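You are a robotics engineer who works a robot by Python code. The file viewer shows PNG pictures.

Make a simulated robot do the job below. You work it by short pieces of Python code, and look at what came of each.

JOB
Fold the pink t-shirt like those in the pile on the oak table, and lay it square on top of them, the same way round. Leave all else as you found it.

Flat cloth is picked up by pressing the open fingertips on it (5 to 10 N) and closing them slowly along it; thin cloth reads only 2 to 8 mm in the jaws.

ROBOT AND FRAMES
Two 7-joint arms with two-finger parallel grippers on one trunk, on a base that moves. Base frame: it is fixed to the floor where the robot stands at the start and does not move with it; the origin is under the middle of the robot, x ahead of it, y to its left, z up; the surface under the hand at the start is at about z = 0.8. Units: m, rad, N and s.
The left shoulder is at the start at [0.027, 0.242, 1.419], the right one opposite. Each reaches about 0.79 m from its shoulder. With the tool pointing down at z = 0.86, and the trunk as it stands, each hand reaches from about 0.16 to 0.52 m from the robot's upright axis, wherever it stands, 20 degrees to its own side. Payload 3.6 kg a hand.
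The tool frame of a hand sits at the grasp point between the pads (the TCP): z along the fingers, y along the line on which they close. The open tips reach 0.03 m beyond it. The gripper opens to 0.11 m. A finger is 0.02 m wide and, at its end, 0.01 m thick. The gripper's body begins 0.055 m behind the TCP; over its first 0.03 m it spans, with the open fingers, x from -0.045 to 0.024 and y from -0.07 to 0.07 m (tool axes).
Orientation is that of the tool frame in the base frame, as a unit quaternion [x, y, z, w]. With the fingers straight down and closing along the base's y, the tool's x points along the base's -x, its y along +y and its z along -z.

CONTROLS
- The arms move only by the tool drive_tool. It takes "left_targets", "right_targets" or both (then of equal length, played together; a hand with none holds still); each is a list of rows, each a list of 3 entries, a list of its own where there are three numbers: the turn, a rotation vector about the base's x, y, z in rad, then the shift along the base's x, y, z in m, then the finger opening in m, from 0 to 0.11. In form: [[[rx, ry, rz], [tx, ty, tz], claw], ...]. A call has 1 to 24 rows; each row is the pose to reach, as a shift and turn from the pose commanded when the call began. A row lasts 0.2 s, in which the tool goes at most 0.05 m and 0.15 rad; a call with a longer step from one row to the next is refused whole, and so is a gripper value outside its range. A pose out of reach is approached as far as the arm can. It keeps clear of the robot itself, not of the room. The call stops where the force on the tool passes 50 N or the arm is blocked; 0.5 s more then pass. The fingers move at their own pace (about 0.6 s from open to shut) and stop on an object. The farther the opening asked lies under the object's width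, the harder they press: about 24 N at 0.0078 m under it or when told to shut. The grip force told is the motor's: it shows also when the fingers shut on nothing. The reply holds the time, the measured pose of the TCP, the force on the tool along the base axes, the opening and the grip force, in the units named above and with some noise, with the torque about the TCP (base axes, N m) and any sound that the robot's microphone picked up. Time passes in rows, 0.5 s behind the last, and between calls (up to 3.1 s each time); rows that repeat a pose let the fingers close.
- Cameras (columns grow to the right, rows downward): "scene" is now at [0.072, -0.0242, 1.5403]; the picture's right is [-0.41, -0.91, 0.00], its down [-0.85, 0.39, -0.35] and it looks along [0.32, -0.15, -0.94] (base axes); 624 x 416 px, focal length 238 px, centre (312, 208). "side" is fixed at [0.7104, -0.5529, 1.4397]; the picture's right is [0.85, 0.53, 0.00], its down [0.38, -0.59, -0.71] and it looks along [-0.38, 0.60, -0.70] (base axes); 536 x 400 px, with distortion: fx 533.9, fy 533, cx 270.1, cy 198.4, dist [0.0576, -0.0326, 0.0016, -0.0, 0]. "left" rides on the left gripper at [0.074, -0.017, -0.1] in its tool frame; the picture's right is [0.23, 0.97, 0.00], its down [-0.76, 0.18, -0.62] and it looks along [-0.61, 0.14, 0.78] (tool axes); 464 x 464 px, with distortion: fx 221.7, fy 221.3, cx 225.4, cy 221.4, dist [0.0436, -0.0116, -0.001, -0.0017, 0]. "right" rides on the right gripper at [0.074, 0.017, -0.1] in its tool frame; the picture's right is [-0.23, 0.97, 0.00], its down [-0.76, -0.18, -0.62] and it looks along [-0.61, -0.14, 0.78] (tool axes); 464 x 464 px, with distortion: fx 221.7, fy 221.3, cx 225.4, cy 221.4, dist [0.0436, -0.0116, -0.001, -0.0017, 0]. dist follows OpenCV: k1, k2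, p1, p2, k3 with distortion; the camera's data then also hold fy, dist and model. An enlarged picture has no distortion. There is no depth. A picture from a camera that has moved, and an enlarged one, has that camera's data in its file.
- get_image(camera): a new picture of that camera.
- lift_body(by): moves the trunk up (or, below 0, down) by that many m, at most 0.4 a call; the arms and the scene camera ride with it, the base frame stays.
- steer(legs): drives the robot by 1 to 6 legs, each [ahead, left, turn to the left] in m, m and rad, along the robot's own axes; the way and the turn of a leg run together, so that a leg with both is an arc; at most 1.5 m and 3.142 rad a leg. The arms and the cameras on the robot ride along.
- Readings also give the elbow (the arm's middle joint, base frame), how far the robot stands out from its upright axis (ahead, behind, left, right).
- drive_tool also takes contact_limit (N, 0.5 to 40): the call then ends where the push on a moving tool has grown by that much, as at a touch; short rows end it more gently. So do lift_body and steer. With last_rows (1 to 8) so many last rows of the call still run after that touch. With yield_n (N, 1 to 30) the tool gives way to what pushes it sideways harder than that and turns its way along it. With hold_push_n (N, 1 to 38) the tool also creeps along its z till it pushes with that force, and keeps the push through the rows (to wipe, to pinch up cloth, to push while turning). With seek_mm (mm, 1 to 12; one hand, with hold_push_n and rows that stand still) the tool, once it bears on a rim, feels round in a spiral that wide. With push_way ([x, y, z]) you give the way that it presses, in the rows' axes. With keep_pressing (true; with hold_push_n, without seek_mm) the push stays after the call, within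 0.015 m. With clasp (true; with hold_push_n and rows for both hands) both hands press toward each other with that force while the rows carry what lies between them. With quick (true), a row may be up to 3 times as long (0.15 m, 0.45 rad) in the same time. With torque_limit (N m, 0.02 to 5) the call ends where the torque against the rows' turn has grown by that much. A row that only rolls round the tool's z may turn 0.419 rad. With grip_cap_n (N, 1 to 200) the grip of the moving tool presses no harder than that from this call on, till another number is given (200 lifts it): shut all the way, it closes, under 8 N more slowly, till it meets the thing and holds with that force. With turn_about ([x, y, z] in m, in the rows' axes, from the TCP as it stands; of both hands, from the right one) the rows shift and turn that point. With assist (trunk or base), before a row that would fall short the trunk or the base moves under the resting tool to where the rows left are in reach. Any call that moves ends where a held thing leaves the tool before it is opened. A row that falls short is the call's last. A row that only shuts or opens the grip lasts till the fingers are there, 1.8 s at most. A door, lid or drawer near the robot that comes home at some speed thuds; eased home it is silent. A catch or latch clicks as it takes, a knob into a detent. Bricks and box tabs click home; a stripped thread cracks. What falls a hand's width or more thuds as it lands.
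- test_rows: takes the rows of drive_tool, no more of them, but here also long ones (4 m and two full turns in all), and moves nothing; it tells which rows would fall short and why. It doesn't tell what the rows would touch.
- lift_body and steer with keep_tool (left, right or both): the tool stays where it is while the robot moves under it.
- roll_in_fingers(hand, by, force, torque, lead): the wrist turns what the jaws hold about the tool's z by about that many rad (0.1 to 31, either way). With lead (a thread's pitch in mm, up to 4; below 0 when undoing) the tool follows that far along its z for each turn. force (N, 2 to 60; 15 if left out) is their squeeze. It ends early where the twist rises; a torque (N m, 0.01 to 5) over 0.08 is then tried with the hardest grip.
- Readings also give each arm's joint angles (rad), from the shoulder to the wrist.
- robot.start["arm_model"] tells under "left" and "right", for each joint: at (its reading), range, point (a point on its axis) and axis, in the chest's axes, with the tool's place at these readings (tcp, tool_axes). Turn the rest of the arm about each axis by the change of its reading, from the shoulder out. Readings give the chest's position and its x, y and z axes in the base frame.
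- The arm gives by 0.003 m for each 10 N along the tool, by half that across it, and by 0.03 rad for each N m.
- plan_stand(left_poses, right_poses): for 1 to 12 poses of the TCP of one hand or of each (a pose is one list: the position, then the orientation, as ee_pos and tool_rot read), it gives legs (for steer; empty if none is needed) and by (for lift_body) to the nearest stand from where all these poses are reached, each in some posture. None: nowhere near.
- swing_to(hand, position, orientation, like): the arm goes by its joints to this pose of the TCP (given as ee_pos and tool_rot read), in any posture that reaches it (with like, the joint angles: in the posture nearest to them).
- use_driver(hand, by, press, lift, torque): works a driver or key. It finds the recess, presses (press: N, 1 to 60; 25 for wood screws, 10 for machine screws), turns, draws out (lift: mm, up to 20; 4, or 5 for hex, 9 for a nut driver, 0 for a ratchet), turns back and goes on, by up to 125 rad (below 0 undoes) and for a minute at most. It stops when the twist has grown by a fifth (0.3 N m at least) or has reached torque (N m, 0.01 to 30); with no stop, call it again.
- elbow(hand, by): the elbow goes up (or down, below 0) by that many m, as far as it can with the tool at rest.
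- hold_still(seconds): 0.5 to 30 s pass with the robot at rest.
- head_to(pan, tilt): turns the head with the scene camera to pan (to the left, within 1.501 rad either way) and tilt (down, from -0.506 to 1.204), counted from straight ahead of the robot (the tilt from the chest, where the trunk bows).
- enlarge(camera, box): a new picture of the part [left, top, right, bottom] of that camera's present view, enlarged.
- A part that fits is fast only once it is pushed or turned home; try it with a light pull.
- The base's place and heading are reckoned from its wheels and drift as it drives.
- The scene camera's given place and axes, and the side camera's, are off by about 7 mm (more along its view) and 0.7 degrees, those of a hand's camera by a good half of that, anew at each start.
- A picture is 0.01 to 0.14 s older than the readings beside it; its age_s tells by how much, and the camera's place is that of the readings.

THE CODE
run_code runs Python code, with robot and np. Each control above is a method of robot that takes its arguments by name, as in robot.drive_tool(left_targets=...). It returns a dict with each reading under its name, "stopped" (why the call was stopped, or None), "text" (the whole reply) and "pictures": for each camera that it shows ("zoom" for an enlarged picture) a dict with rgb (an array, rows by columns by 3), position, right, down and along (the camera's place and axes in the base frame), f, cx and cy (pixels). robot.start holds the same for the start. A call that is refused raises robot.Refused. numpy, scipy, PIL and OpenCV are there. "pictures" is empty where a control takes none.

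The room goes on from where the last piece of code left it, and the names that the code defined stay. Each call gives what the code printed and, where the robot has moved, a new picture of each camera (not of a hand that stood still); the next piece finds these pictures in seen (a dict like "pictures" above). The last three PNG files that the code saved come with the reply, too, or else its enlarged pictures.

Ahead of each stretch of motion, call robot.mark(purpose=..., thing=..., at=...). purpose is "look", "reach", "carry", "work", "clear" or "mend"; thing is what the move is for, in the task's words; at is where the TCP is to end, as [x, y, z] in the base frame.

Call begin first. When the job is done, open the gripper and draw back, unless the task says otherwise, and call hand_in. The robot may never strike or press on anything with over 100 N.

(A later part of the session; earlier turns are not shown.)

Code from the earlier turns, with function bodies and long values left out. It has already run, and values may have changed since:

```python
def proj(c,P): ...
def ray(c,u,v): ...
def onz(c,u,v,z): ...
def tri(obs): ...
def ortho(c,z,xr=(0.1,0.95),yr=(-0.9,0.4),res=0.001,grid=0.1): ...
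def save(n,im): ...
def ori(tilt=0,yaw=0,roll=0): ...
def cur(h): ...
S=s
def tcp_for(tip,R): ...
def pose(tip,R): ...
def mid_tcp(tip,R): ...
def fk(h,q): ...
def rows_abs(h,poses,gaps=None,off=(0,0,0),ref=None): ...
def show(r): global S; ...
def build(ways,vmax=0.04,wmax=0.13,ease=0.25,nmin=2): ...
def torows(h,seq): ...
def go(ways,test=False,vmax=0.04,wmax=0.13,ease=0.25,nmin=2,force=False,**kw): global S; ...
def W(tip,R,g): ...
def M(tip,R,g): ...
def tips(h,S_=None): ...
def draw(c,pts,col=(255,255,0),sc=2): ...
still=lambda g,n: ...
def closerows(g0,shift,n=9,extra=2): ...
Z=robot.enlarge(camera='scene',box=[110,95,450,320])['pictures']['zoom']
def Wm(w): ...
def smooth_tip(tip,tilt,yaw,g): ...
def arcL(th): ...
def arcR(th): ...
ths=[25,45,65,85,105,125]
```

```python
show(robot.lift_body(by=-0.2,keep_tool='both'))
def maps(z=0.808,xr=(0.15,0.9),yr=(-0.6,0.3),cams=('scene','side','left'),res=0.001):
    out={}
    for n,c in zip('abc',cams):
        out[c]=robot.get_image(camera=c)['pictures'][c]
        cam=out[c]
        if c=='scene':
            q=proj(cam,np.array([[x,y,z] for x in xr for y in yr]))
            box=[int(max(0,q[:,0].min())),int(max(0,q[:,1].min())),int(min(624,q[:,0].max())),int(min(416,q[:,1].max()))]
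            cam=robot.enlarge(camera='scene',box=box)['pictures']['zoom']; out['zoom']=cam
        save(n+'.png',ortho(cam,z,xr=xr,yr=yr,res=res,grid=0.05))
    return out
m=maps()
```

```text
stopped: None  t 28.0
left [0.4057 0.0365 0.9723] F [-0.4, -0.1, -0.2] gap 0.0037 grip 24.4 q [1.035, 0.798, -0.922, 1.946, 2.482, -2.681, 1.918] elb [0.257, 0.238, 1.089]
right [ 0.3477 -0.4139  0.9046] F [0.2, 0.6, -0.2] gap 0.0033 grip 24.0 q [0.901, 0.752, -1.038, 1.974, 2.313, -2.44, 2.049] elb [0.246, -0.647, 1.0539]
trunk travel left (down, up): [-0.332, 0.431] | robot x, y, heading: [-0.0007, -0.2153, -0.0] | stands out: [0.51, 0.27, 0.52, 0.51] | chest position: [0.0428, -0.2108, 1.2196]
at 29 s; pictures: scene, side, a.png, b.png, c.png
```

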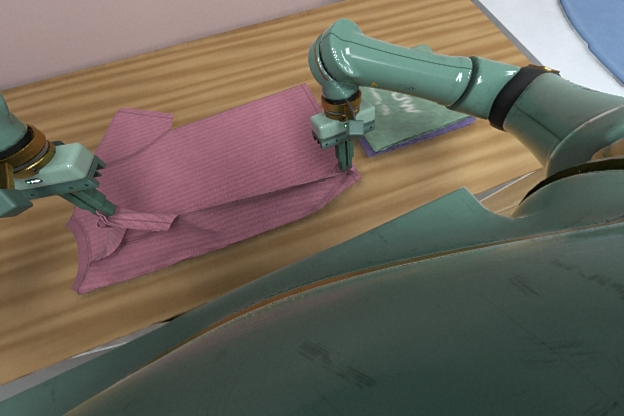

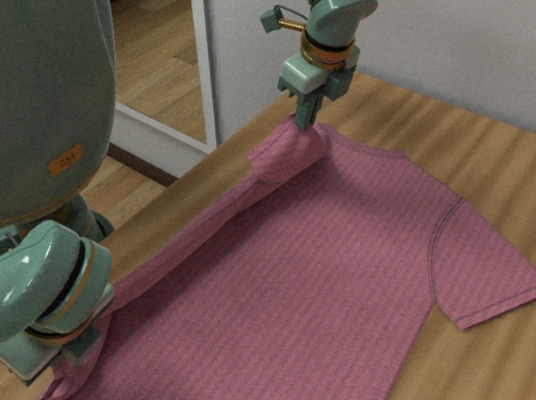

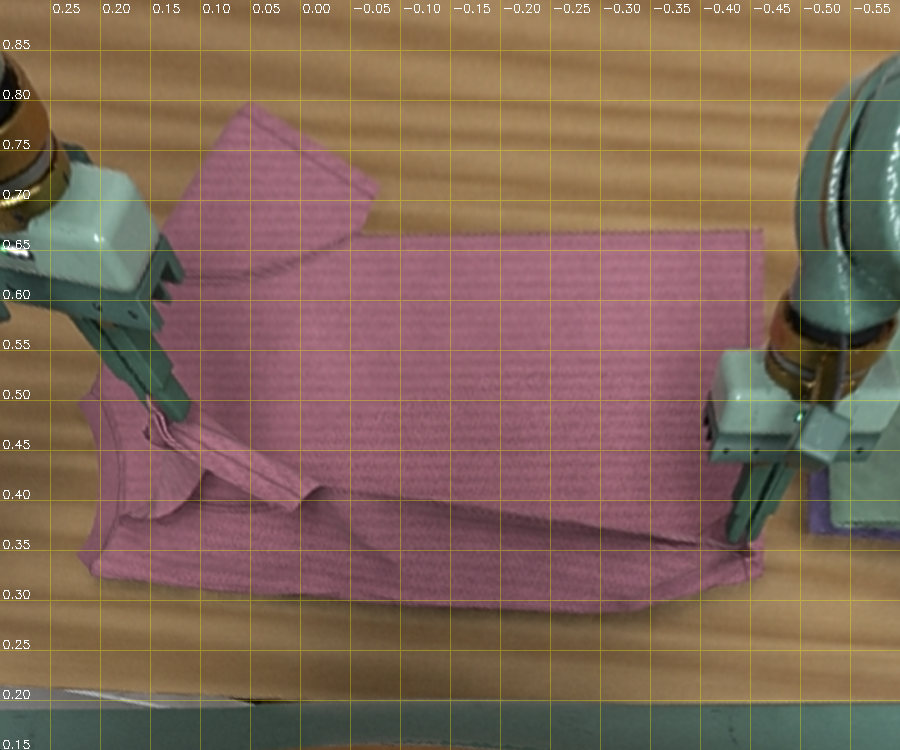

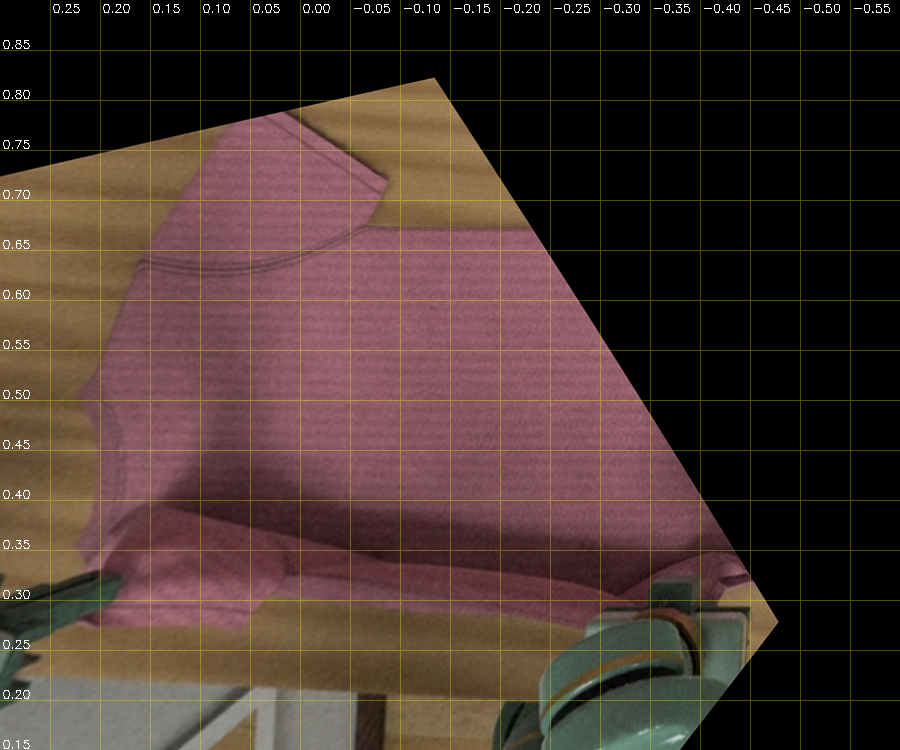

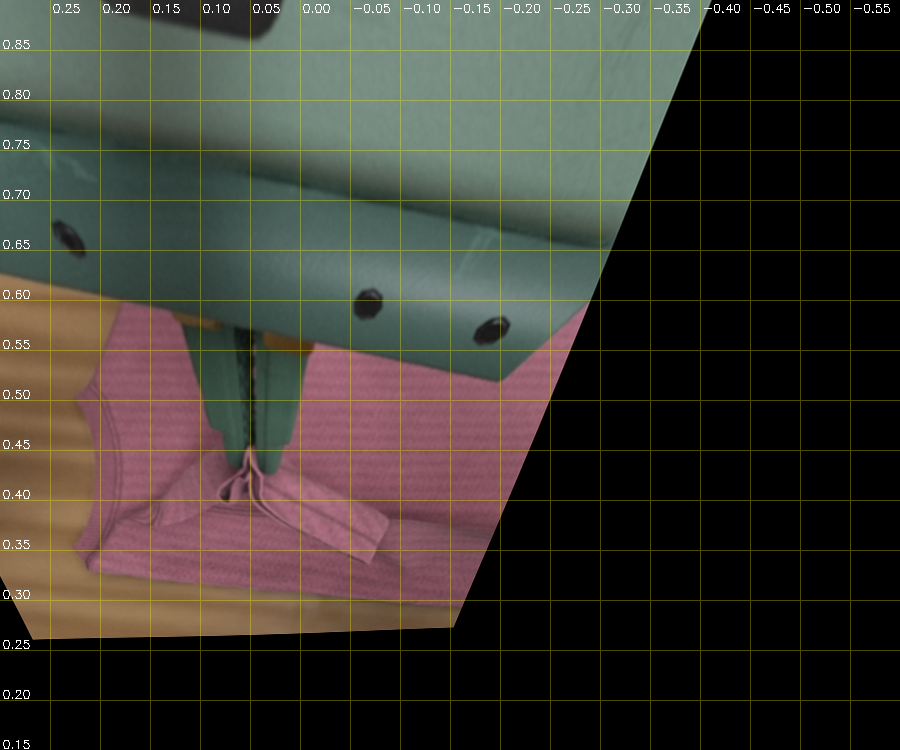

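```python
save('a.png',robot.enlarge(camera='side',box=[200,80,380,230])['pictures']['zoom']['rgb'])
save('b.png',robot.enlarge(camera='scene',box=[280,120,400,220])['pictures']['zoom']['rgb'])
save('c.png',robot.enlarge(camera='side',box=[0,270,170,400])['pictures']['zoom']['rgb'])
for tip,t,y in [([0.30,0.036,0.96],-15,-12),([0.32,0.036,0.96],-25,-15),([0.32,0.036,0.95],-35,-15),([0.35,0.036,0.93],-40,-20),([0.40,0.036,0.87],-45,-25),([0.42,0.036,0.84],-45,-30)]:
    print('L',tip,t); go({'left':[smooth_tip(tip,t,y,0)]},test=True)
for tip,t in [([0.29,-0.414,0.875],-25),([0.29,-0.414,0.875],-40),([0.31,-0.414,0.86],-50),([0.33,-0.414,0.84],-55)]:
    print('R',tip,t); go({'right':[smooth_tip(tip,t,0,0)]},test=True)
```

```text
L [0.3, 0.036, 0.96] -15
3 rows: every row is in reach
L [0.32, 0.036, 0.96] -25
3 rows: every row is in reach
L [0.32, 0.036, 0.95] -35
4 rows: every row is in reach
L [0.35, 0.036, 0.93] -40
4 rows: every row is in reach
L [0.4, 0.036, 0.87] -45
5 rows: every row is in reach
L [0.42, 0.036, 0.84] -45
6 rows: every row is in reach
R [0.29, -0.414, 0.875] -25
2 rows: every row is in reach
R [0.29, -0.414, 0.875] -40
3 rows: every row is in reach
R [0.31, -0.414, 0.86] -50
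4 rows: every row is in reach
R [0.33, -0.414, 0.84] -55
5 rows: every row is in reach
at 29 s; pictures: scene, side, a.png, b.png, c.png
```

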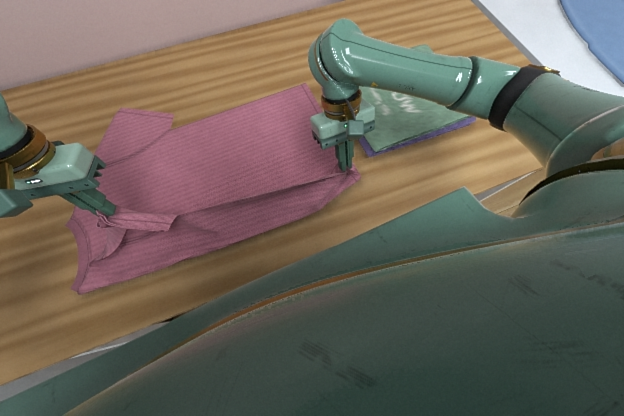

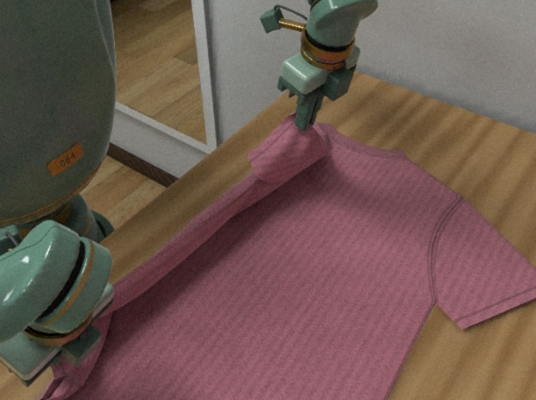

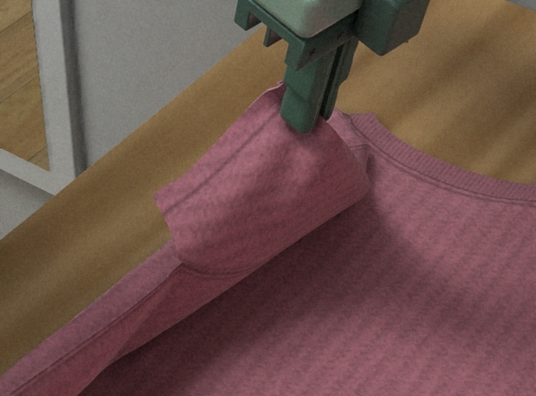

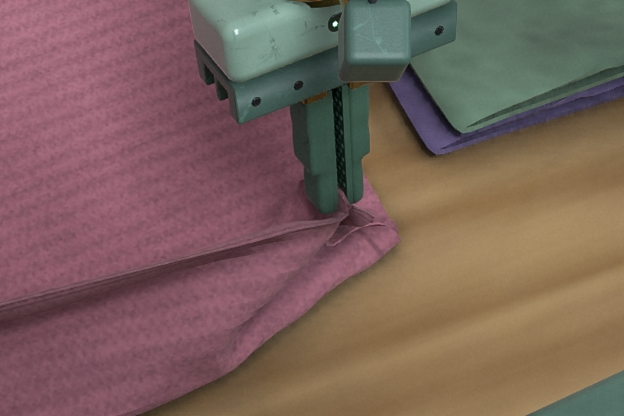

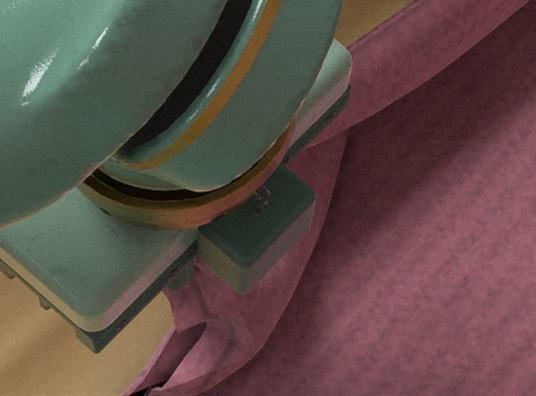

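```python
r=go({'left':[smooth_tip([0.315,0.036,0.96],-38,-15,0)],'right':[smooth_tip([0.288,-0.414,0.876],-50,0,0)]},vmax=0.02,wmax=0.08)
m=maps(cams=('scene','right','left'))
```

```text
7 rows: every row is in reach
stopped: None  t 30.8
left [0.3254 0.0326 0.9899] F [0.5, -0.6, -0.1] gap 0.0037 grip 24.1 q [1.531, 0.843, -1.623, 1.948, 2.848, -2.423, 1.829] elb [0.2871, 0.2452, 1.1782]
right [ 0.304  -0.4135  0.9031] F [0.0, 0.3, -0.2] gap 0.0033 grip 23.7 q [1.134, 0.737, -1.436, 1.742, 2.752, -2.363, 1.948] elb [0.278, -0.6399, 1.0869]
left joints allow a turn about the tool's z of: [4.887, -1.92] | right joints allow a turn about the tool's z of: [1.745, -5.061] | trunk travel left (down, up): [-0.332, 0.431] | robot x, y, heading: [-0.0007, -0.2153, -0.0] | stands out: [0.5, 0.27, 0.52, 0.5] | chest position: [0.0431, -0.211, 1.2184]
at 31 s; pictures: scene, right, left, side, a.png, b.png, c.png
```

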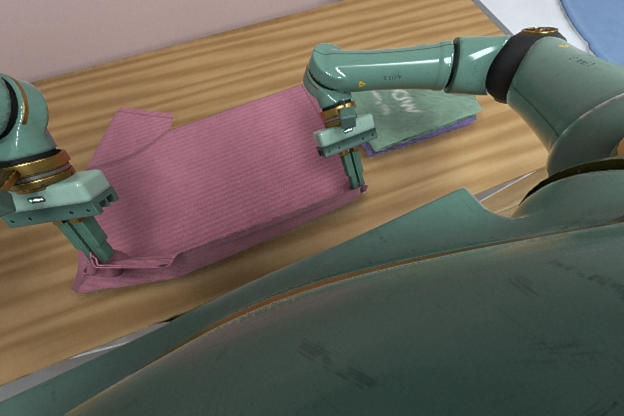

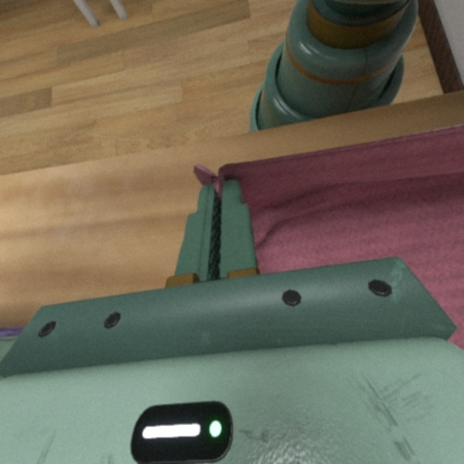

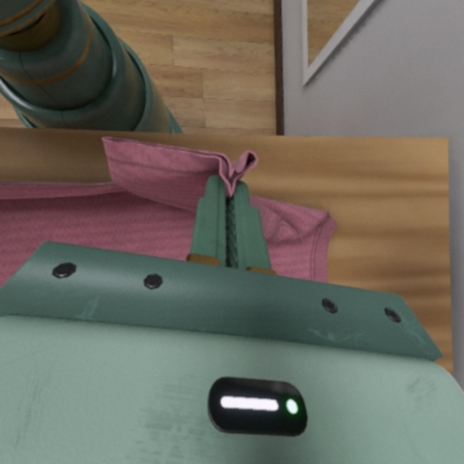

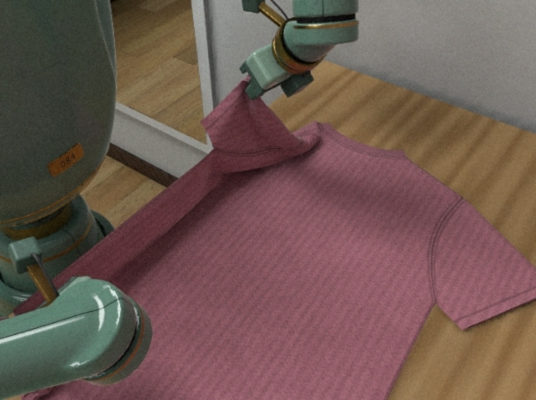

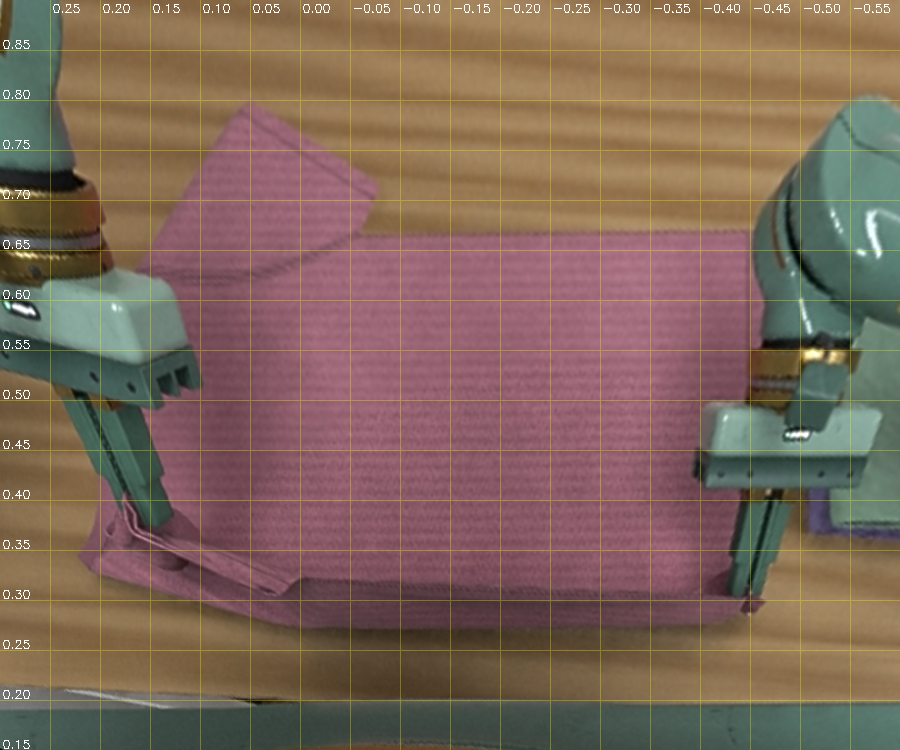

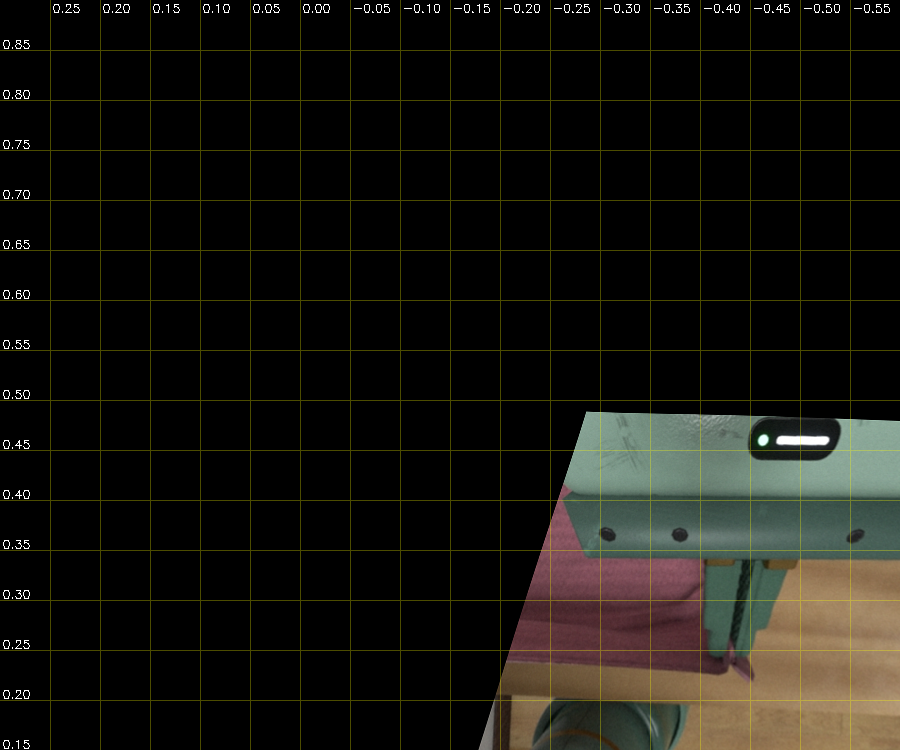

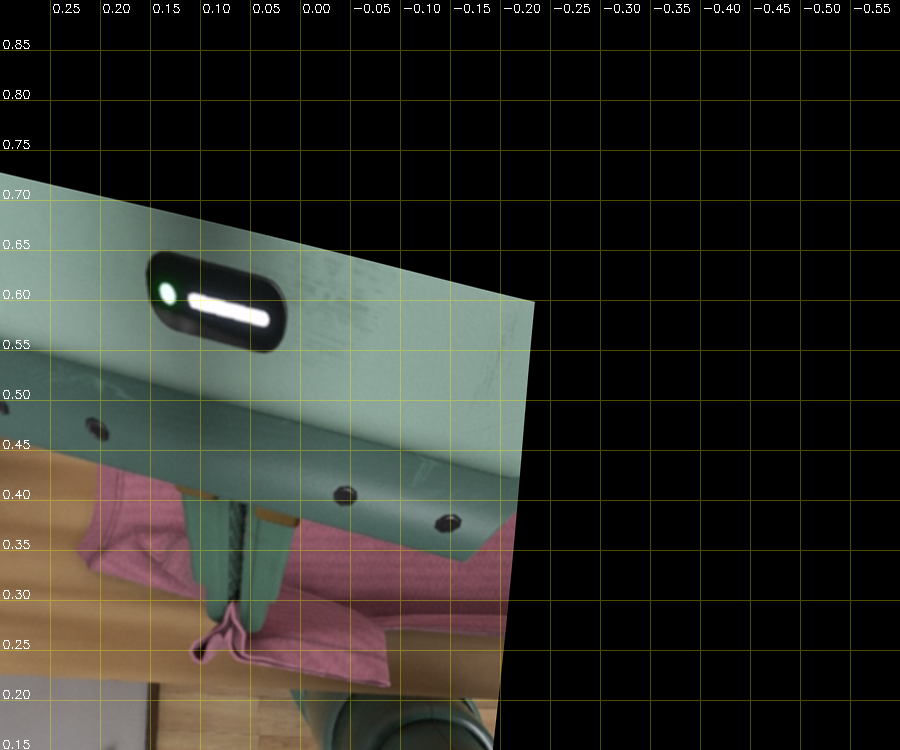

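```python
robot.mark(purpose='mend',thing='pink t-shirt: kink at the near shoulder',at=list(smooth_tip([0.23,0.03,0.965],-35,15,0)[0]))
r=go({'left':[smooth_tip([0.23,0.03,0.965],-35,15,0)]},vmax=0.02,wmax=0.1)
m=maps(cams=('scene','side'))
save('c.png',robot.enlarge(camera='side',box=[150,50,370,220])['pictures']['zoom']['rgb'])
```

```text
6 rows: every row is in reach
stopped: None  t 33.1
left [0.2384 0.0324 0.9955] F [0.6, -0.5, 0.0] gap 0.0037 grip 24.2 q [1.459, 1.194, -1.562, 2.339, 2.583, -1.927, 2.009] elb [0.1987, 0.3109, 1.184]
right [ 0.3044 -0.4143  0.9028] F [-0.1, 0.3, -0.1] gap 0.0033 grip 24.2 q [1.133, 0.738, -1.435, 1.74, 2.751, -2.363, 1.944] elb [0.278, -0.6399, 1.0869]
left joints allow a turn about the tool's z of: [5.411, -1.047] | trunk travel left (down, up): [-0.332, 0.431] | robot x, y, heading: [-0.0007, -0.2153, -0.0] | stands out: [0.5, 0.27, 0.58, 0.5] | chest position: [0.043, -0.2111, 1.2188]
at 33 s; pictures: scene, left, side, a.png, b.png, c.png
```

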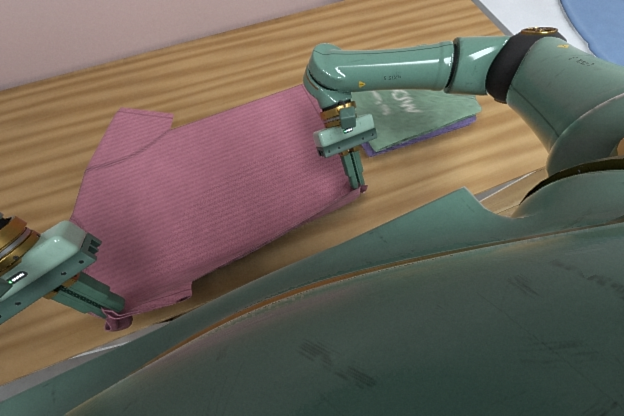

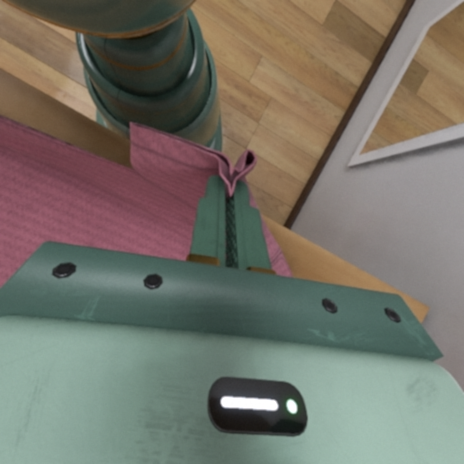

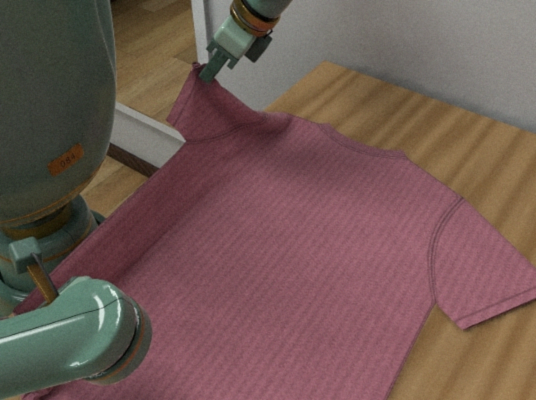

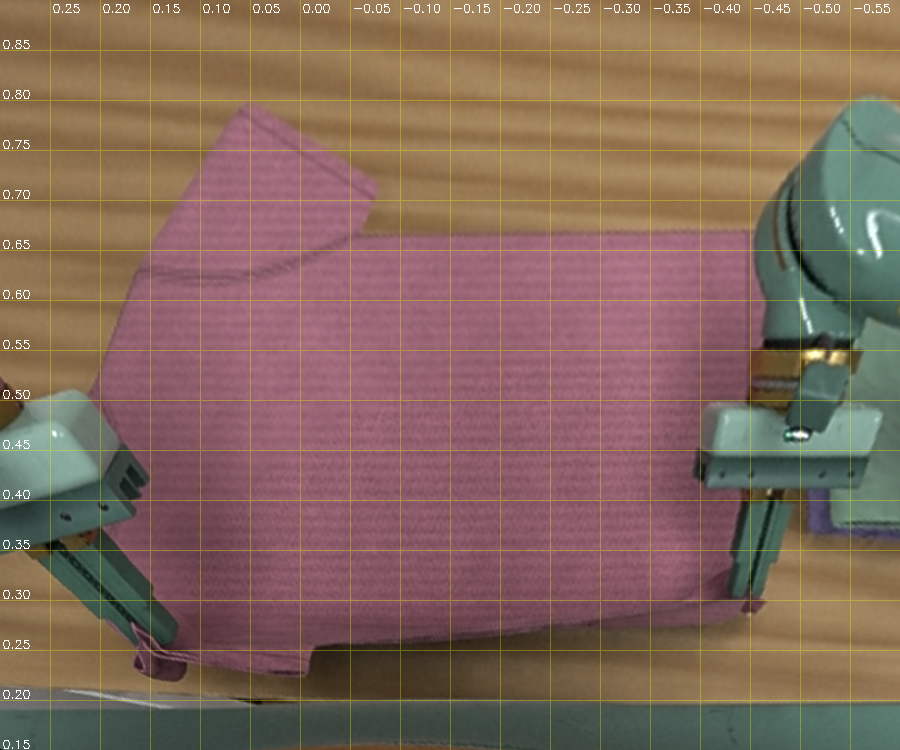

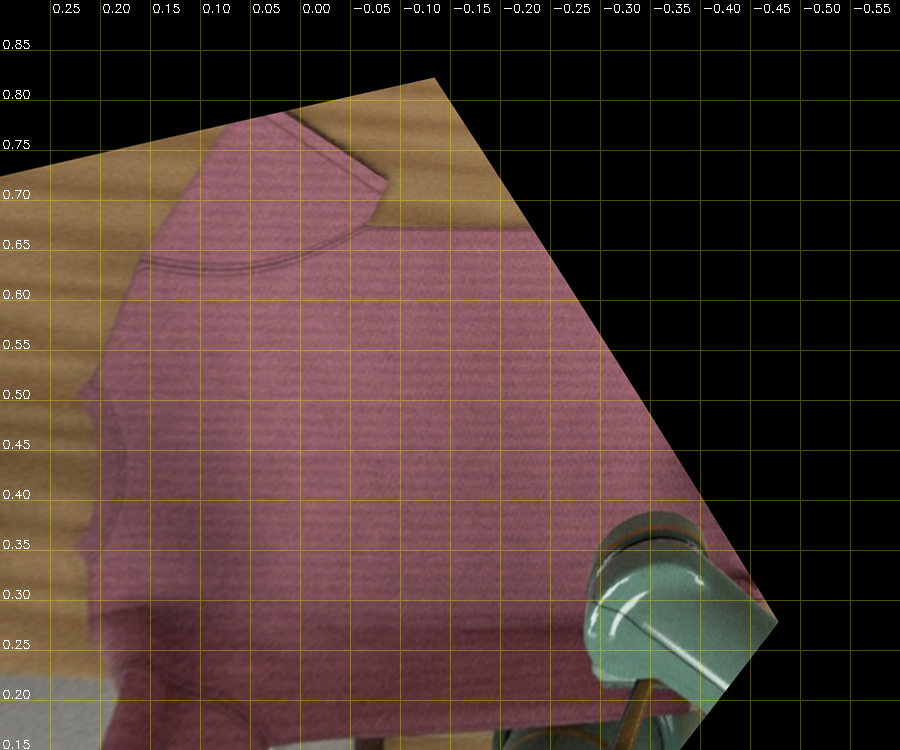

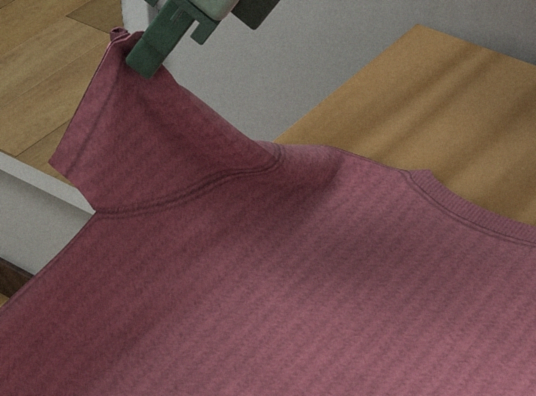

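```python
robot.mark(purpose='work',thing='pink t-shirt: fold the near side in',at=list(smooth_tip([0.42,0.036,0.835],-45,-10,0)[0]))
r=go({'left':[smooth_tip([0.29,0.036,0.95],-40,12,0),smooth_tip([0.34,0.04,0.915],-45,8,0),smooth_tip([0.375,0.042,0.875],-48,3,0)],
      'right':[smooth_tip([0.295,-0.412,0.872],-52,0,0),smooth_tip([0.305,-0.41,0.865],-54,0,0),smooth_tip([0.318,-0.409,0.855],-56,0,0)]},vmax=0.02,wmax=0.1)
m=maps(cams=('scene','side'))
save('c.png',robot.enlarge(camera='side',box=[180,70,400,240])['pictures']['zoom']['rgb'])
```

```text
10 rows: every row is in reach
stopped: None  t 36.4
left [0.3905 0.0428 0.902 ] F [-0.1, -0.7, 0.1] gap 0.0037 grip 23.9 q [1.382, 0.675, -1.689, 1.346, 2.826, -2.337, 1.613] elb [0.3089, 0.2038, 1.134]
right [ 0.3366 -0.4088  0.8802] F [-0.1, 0.1, -0.1] gap 0.0033 grip 24.2 q [1.297, 0.593, -1.723, 1.436, 2.855, -2.276, 1.689] elb [0.3149, -0.6031, 1.107]
left joints allow a turn about the tool's z of: [4.712, -1.571] | right joints allow a turn about the tool's z of: [1.396, -4.712] | trunk travel left (down, up): [-0.332, 0.431] | robot x, y, heading: [-0.0007, -0.2153, -0.0] | stands out: [0.58, 0.27, 0.48, 0.46] | chest position: [0.043, -0.2111, 1.2191]
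at 37 s; pictures: scene, right, left, side, a.png, b.png, c.png
```

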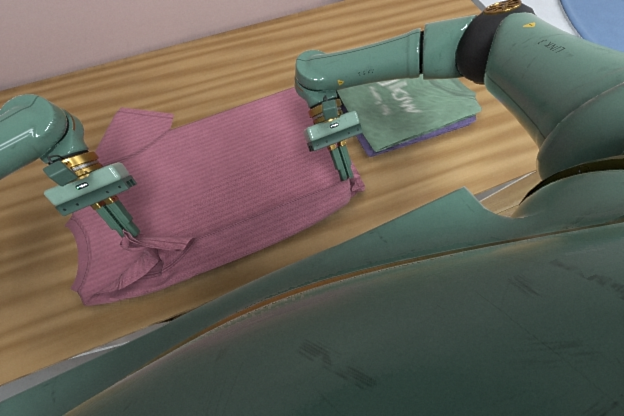

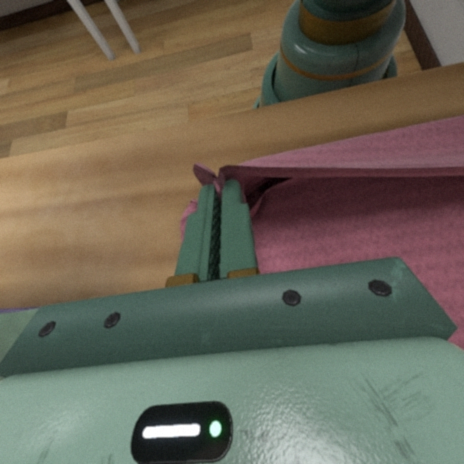

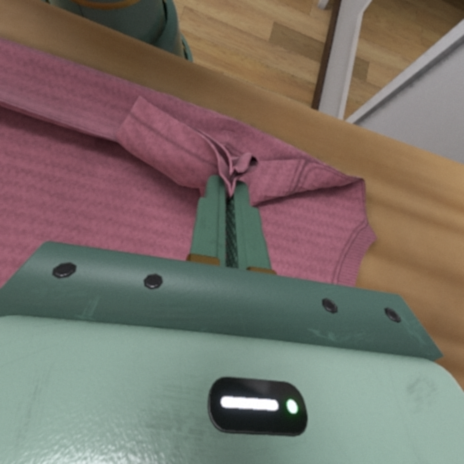

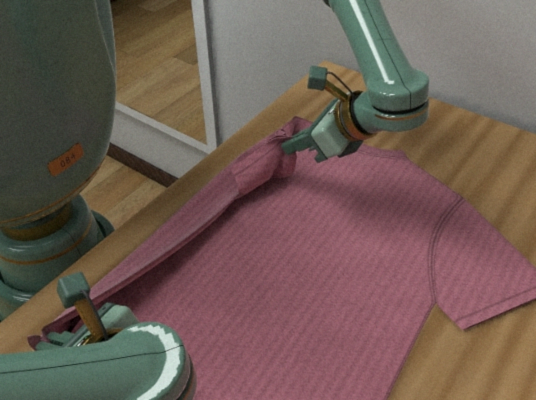

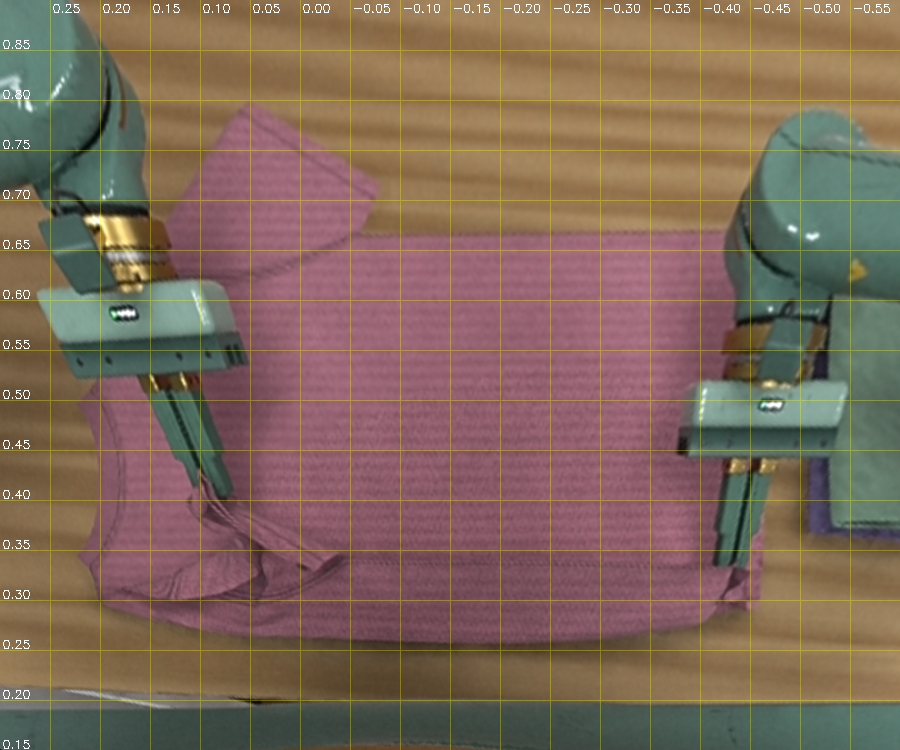

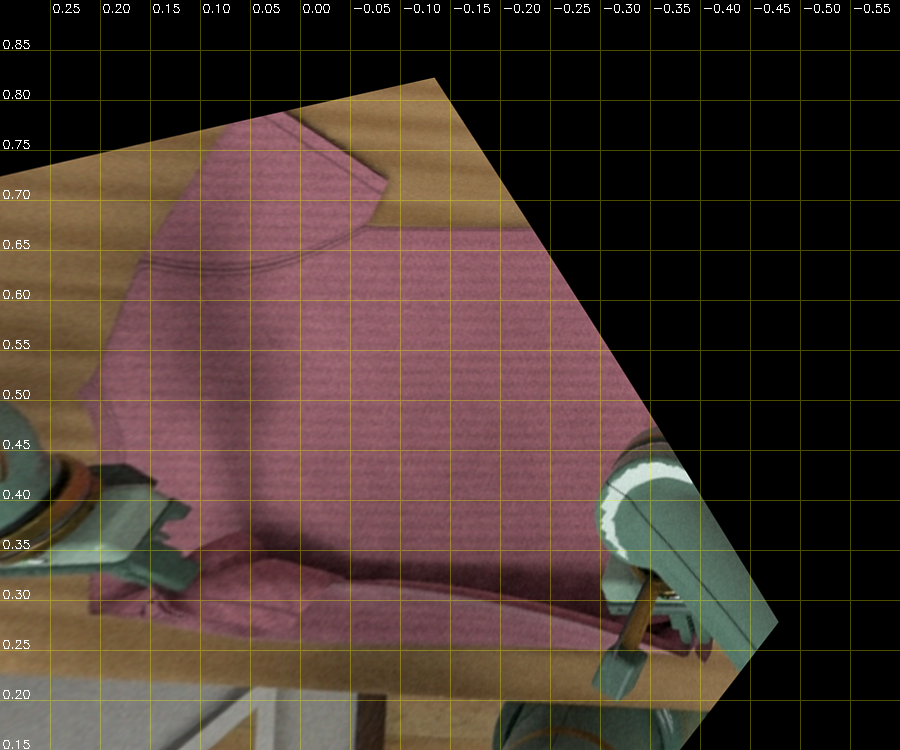

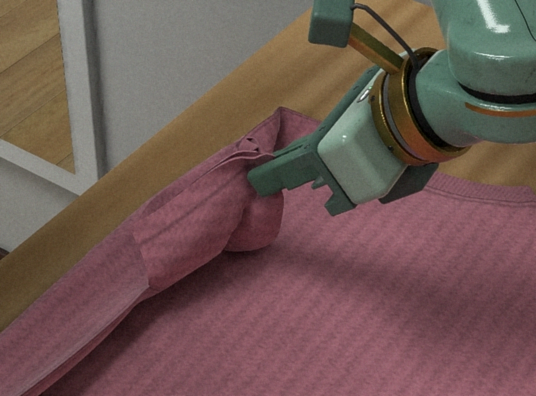

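```python
r=go({'left':[smooth_tip([0.415,0.04,0.86],-47,-3,0),smooth_tip([0.448,0.038,0.84],-44,-10,0)],
      'right':[smooth_tip([0.335,-0.411,0.845],-56,0,0),smooth_tip([0.350,-0.413,0.832],-56,0,0)]},vmax=0.015,wmax=0.1)
m=maps(cams=('scene','side'))
save('c.png',robot.enlarge(camera='side',box=[180,70,400,240])['pictures']['zoom']['rgb'])
```

```text
6 rows: right hand would fall short: row 3, 4, 5, 6 (row 3: joint 5 at its end (1 is at the shoulder); short by 0.007 m and 0.0 rad; the last pose is in reach with the trunk moved by -0.1 m; with assist the robot looks for a place from which the rows are in reach)
at 37 s; pictures: scene, side, a.png, b.png, c.png
```

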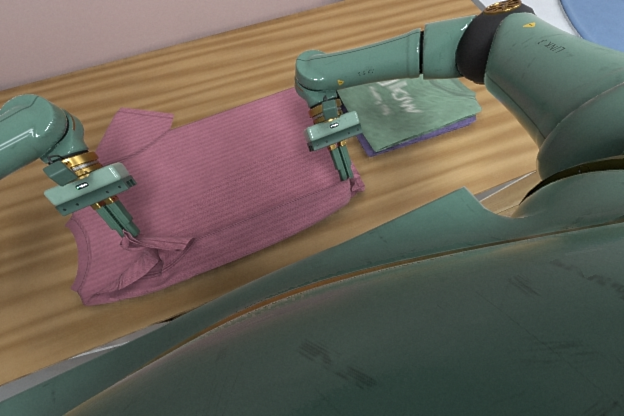

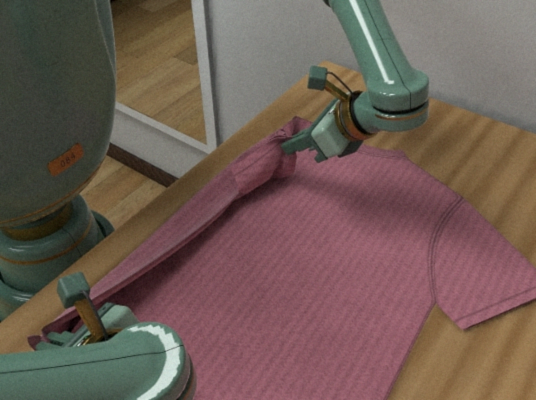

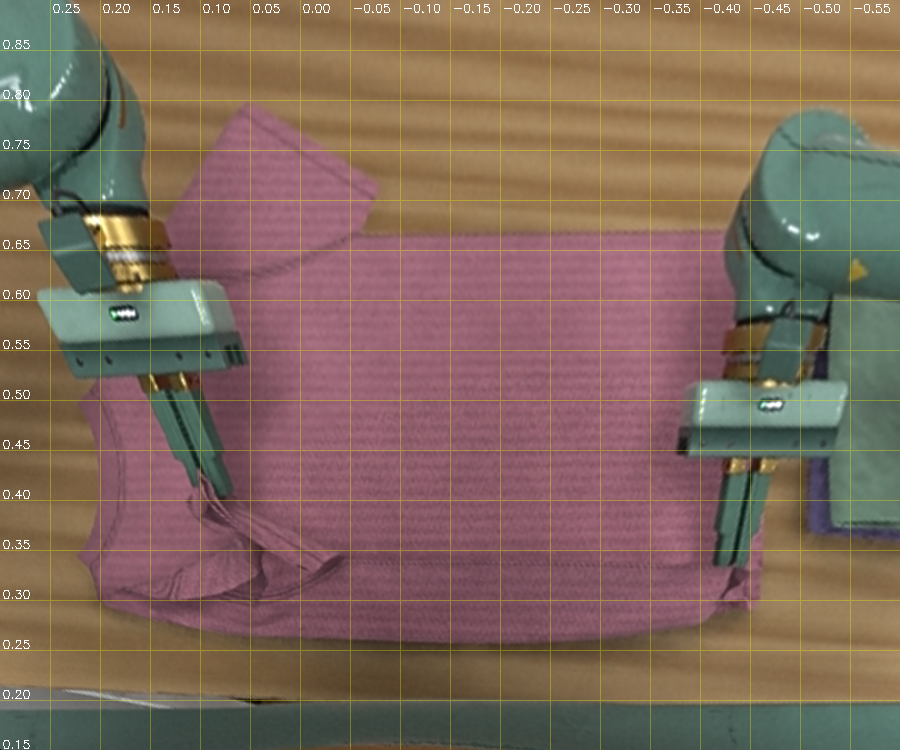

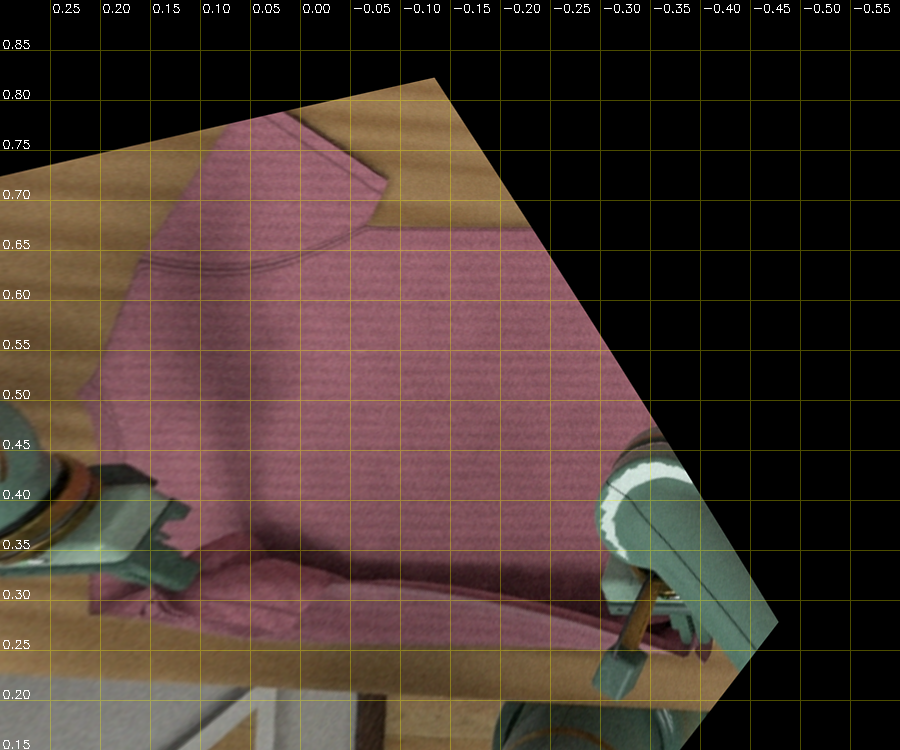

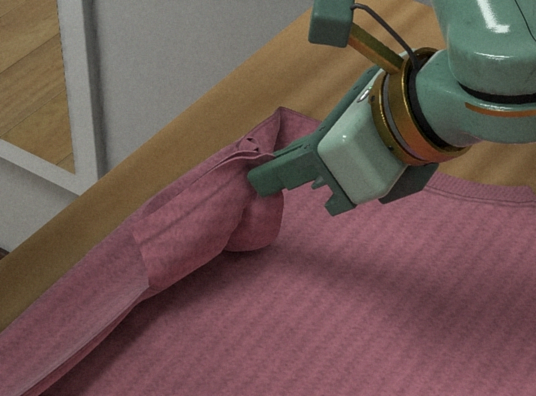

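```python
r=go({'left':[smooth_tip([0.415,0.04,0.86],-47,-3,0),smooth_tip([0.448,0.038,0.84],-44,-10,0)],
      'right':[smooth_tip([0.335,-0.411,0.845],-53,0,0),smooth_tip([0.350,-0.413,0.832],-51,0,0)]},vmax=0.015,wmax=0.1)
if r:
    m=maps(cams=('scene','side'))
    save('c.png',robot.enlarge(camera='side',box=[180,70,400,240])['pictures']['zoom']['rgb'])
```

```text
6 rows: every row is in reach
stopped: None  t 38.6
left [0.4617 0.0353 0.8686] F [0.0, -0.5, 0.3] gap 0.0037 grip 23.4 q [1.346, 0.37, -1.658, 0.848, 2.695, -2.503, 1.316] elb [0.344, 0.1168, 1.1131]
right [ 0.3664 -0.413   0.8589] F [-0.1, 0.3, 0.2] gap 0.0033 grip 23.8 q [1.269, 0.545, -1.682, 1.304, 2.751, -2.272, 1.6] elb [0.3192, -0.589, 1.0992]
left joints allow a turn about the tool's z of: [4.538, -1.92] | right joints allow a turn about the tool's z of: [1.745, -5.061] | trunk travel left (down, up): [-0.332, 0.431] | robot x, y, heading: [-0.0007, -0.2153, -0.0] | stands out: [0.64, 0.27, 0.39, 0.45] | chest position: [0.0429, -0.211, 1.2191]
at 39 s; pictures: scene, right, left, side, a.png, b.png, c.png
```

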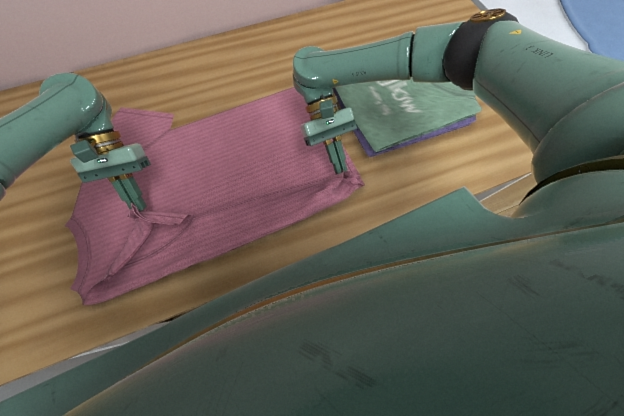

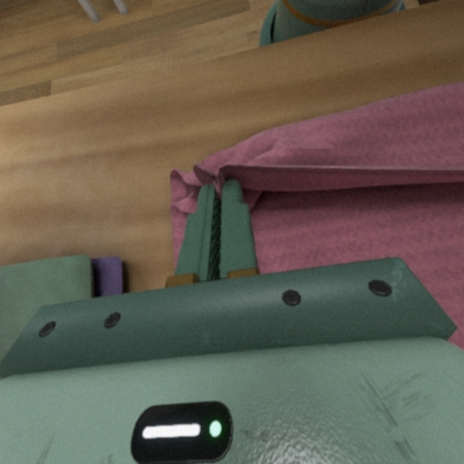

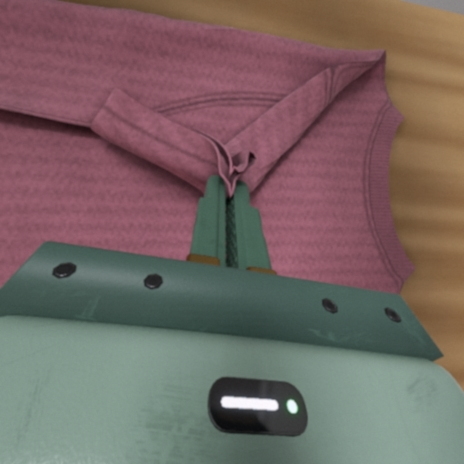

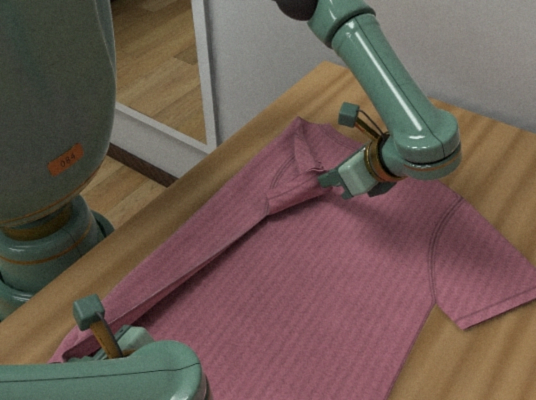

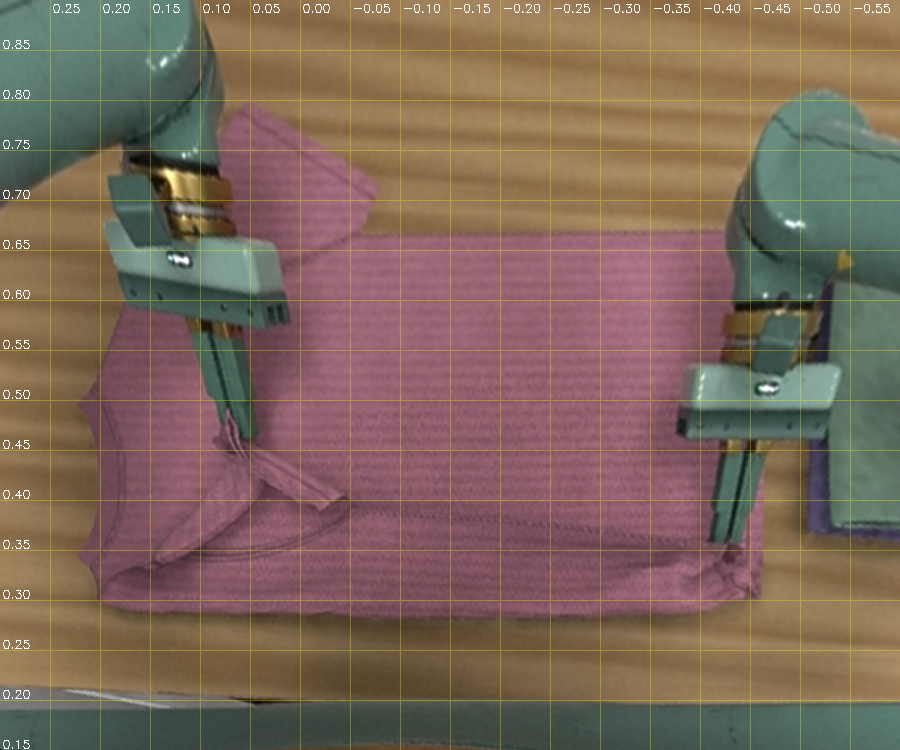

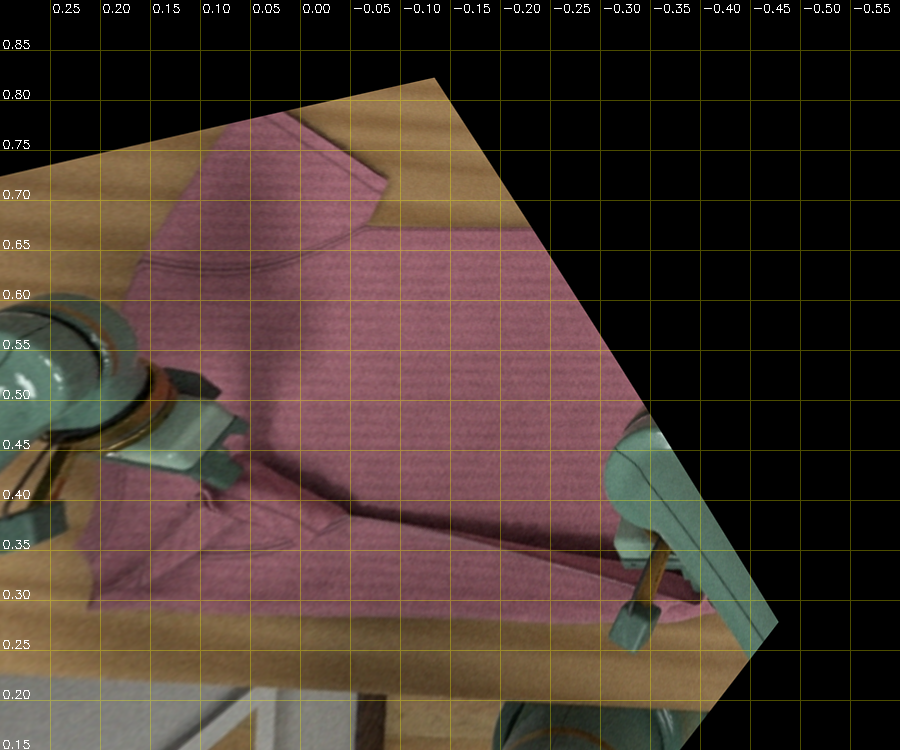

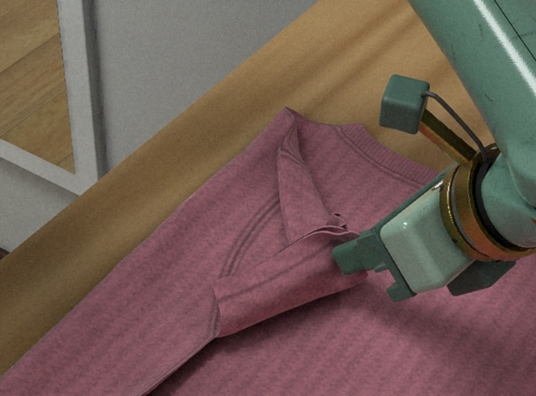

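```python
robot.mark(purpose='clear',thing='pink t-shirt',at=list(smooth_tip([0.52,0.035,0.90],-15,-10,0)[0]))
r=go({'left':[smooth_tip([0.458,0.038,0.832],-42,-14,0.012),smooth_tip([0.475,0.038,0.832],-38,-16,0.045),smooth_tip([0.505,0.038,0.85],-28,-16,0.05),smooth_tip([0.53,0.04,0.90],-10,-16,0.05)],
      'right':[smooth_tip([0.358,-0.417,0.826],-50,0,0.012),smooth_tip([0.372,-0.432,0.824],-48,0,0.045),smooth_tip([0.41,-0.434,0.84],-36,0,0.05),smooth_tip([0.46,-0.43,0.90],-15,0,0.05)]},vmax=0.014,wmax=0.1)
if r:
    m=maps(cams=('scene','side'))
    save('c.png',robot.enlarge(camera='side',box=[180,70,400,240])['pictures']['zoom']['rgb'])
```

```text
12 rows: every row is in reach
stopped: None  t 42.3
left [0.5309 0.0401 0.9303] F [0.3, 0.3, -0.2] gap 0.05 grip 0.1 q [1.342, 0.613, -1.307, 1.321, 2.079, -2.126, 1.127] elb [0.3191, 0.1881, 1.131]
right [ 0.4627 -0.4303  0.9305] F [-0.2, -0.1, -0.5] gap 0.05 grip 0.0 q [1.393, 0.716, -1.464, 1.602, 2.222, -2.03, 1.564] elb [0.308, -0.6349, 1.145]
left joints allow a turn about the tool's z of: [4.363, -2.094] | right joints allow a turn about the tool's z of: [1.92, -5.061] | trunk travel left (down, up): [-0.332, 0.431] | robot x, y, heading: [-0.0007, -0.2153, -0.0] | stands out: [0.62, 0.27, 0.47, 0.49] | chest position: [0.0432, -0.2112, 1.2186]
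at 42 s; pictures: scene, right, left, side, a.png, b.png, c.png
```

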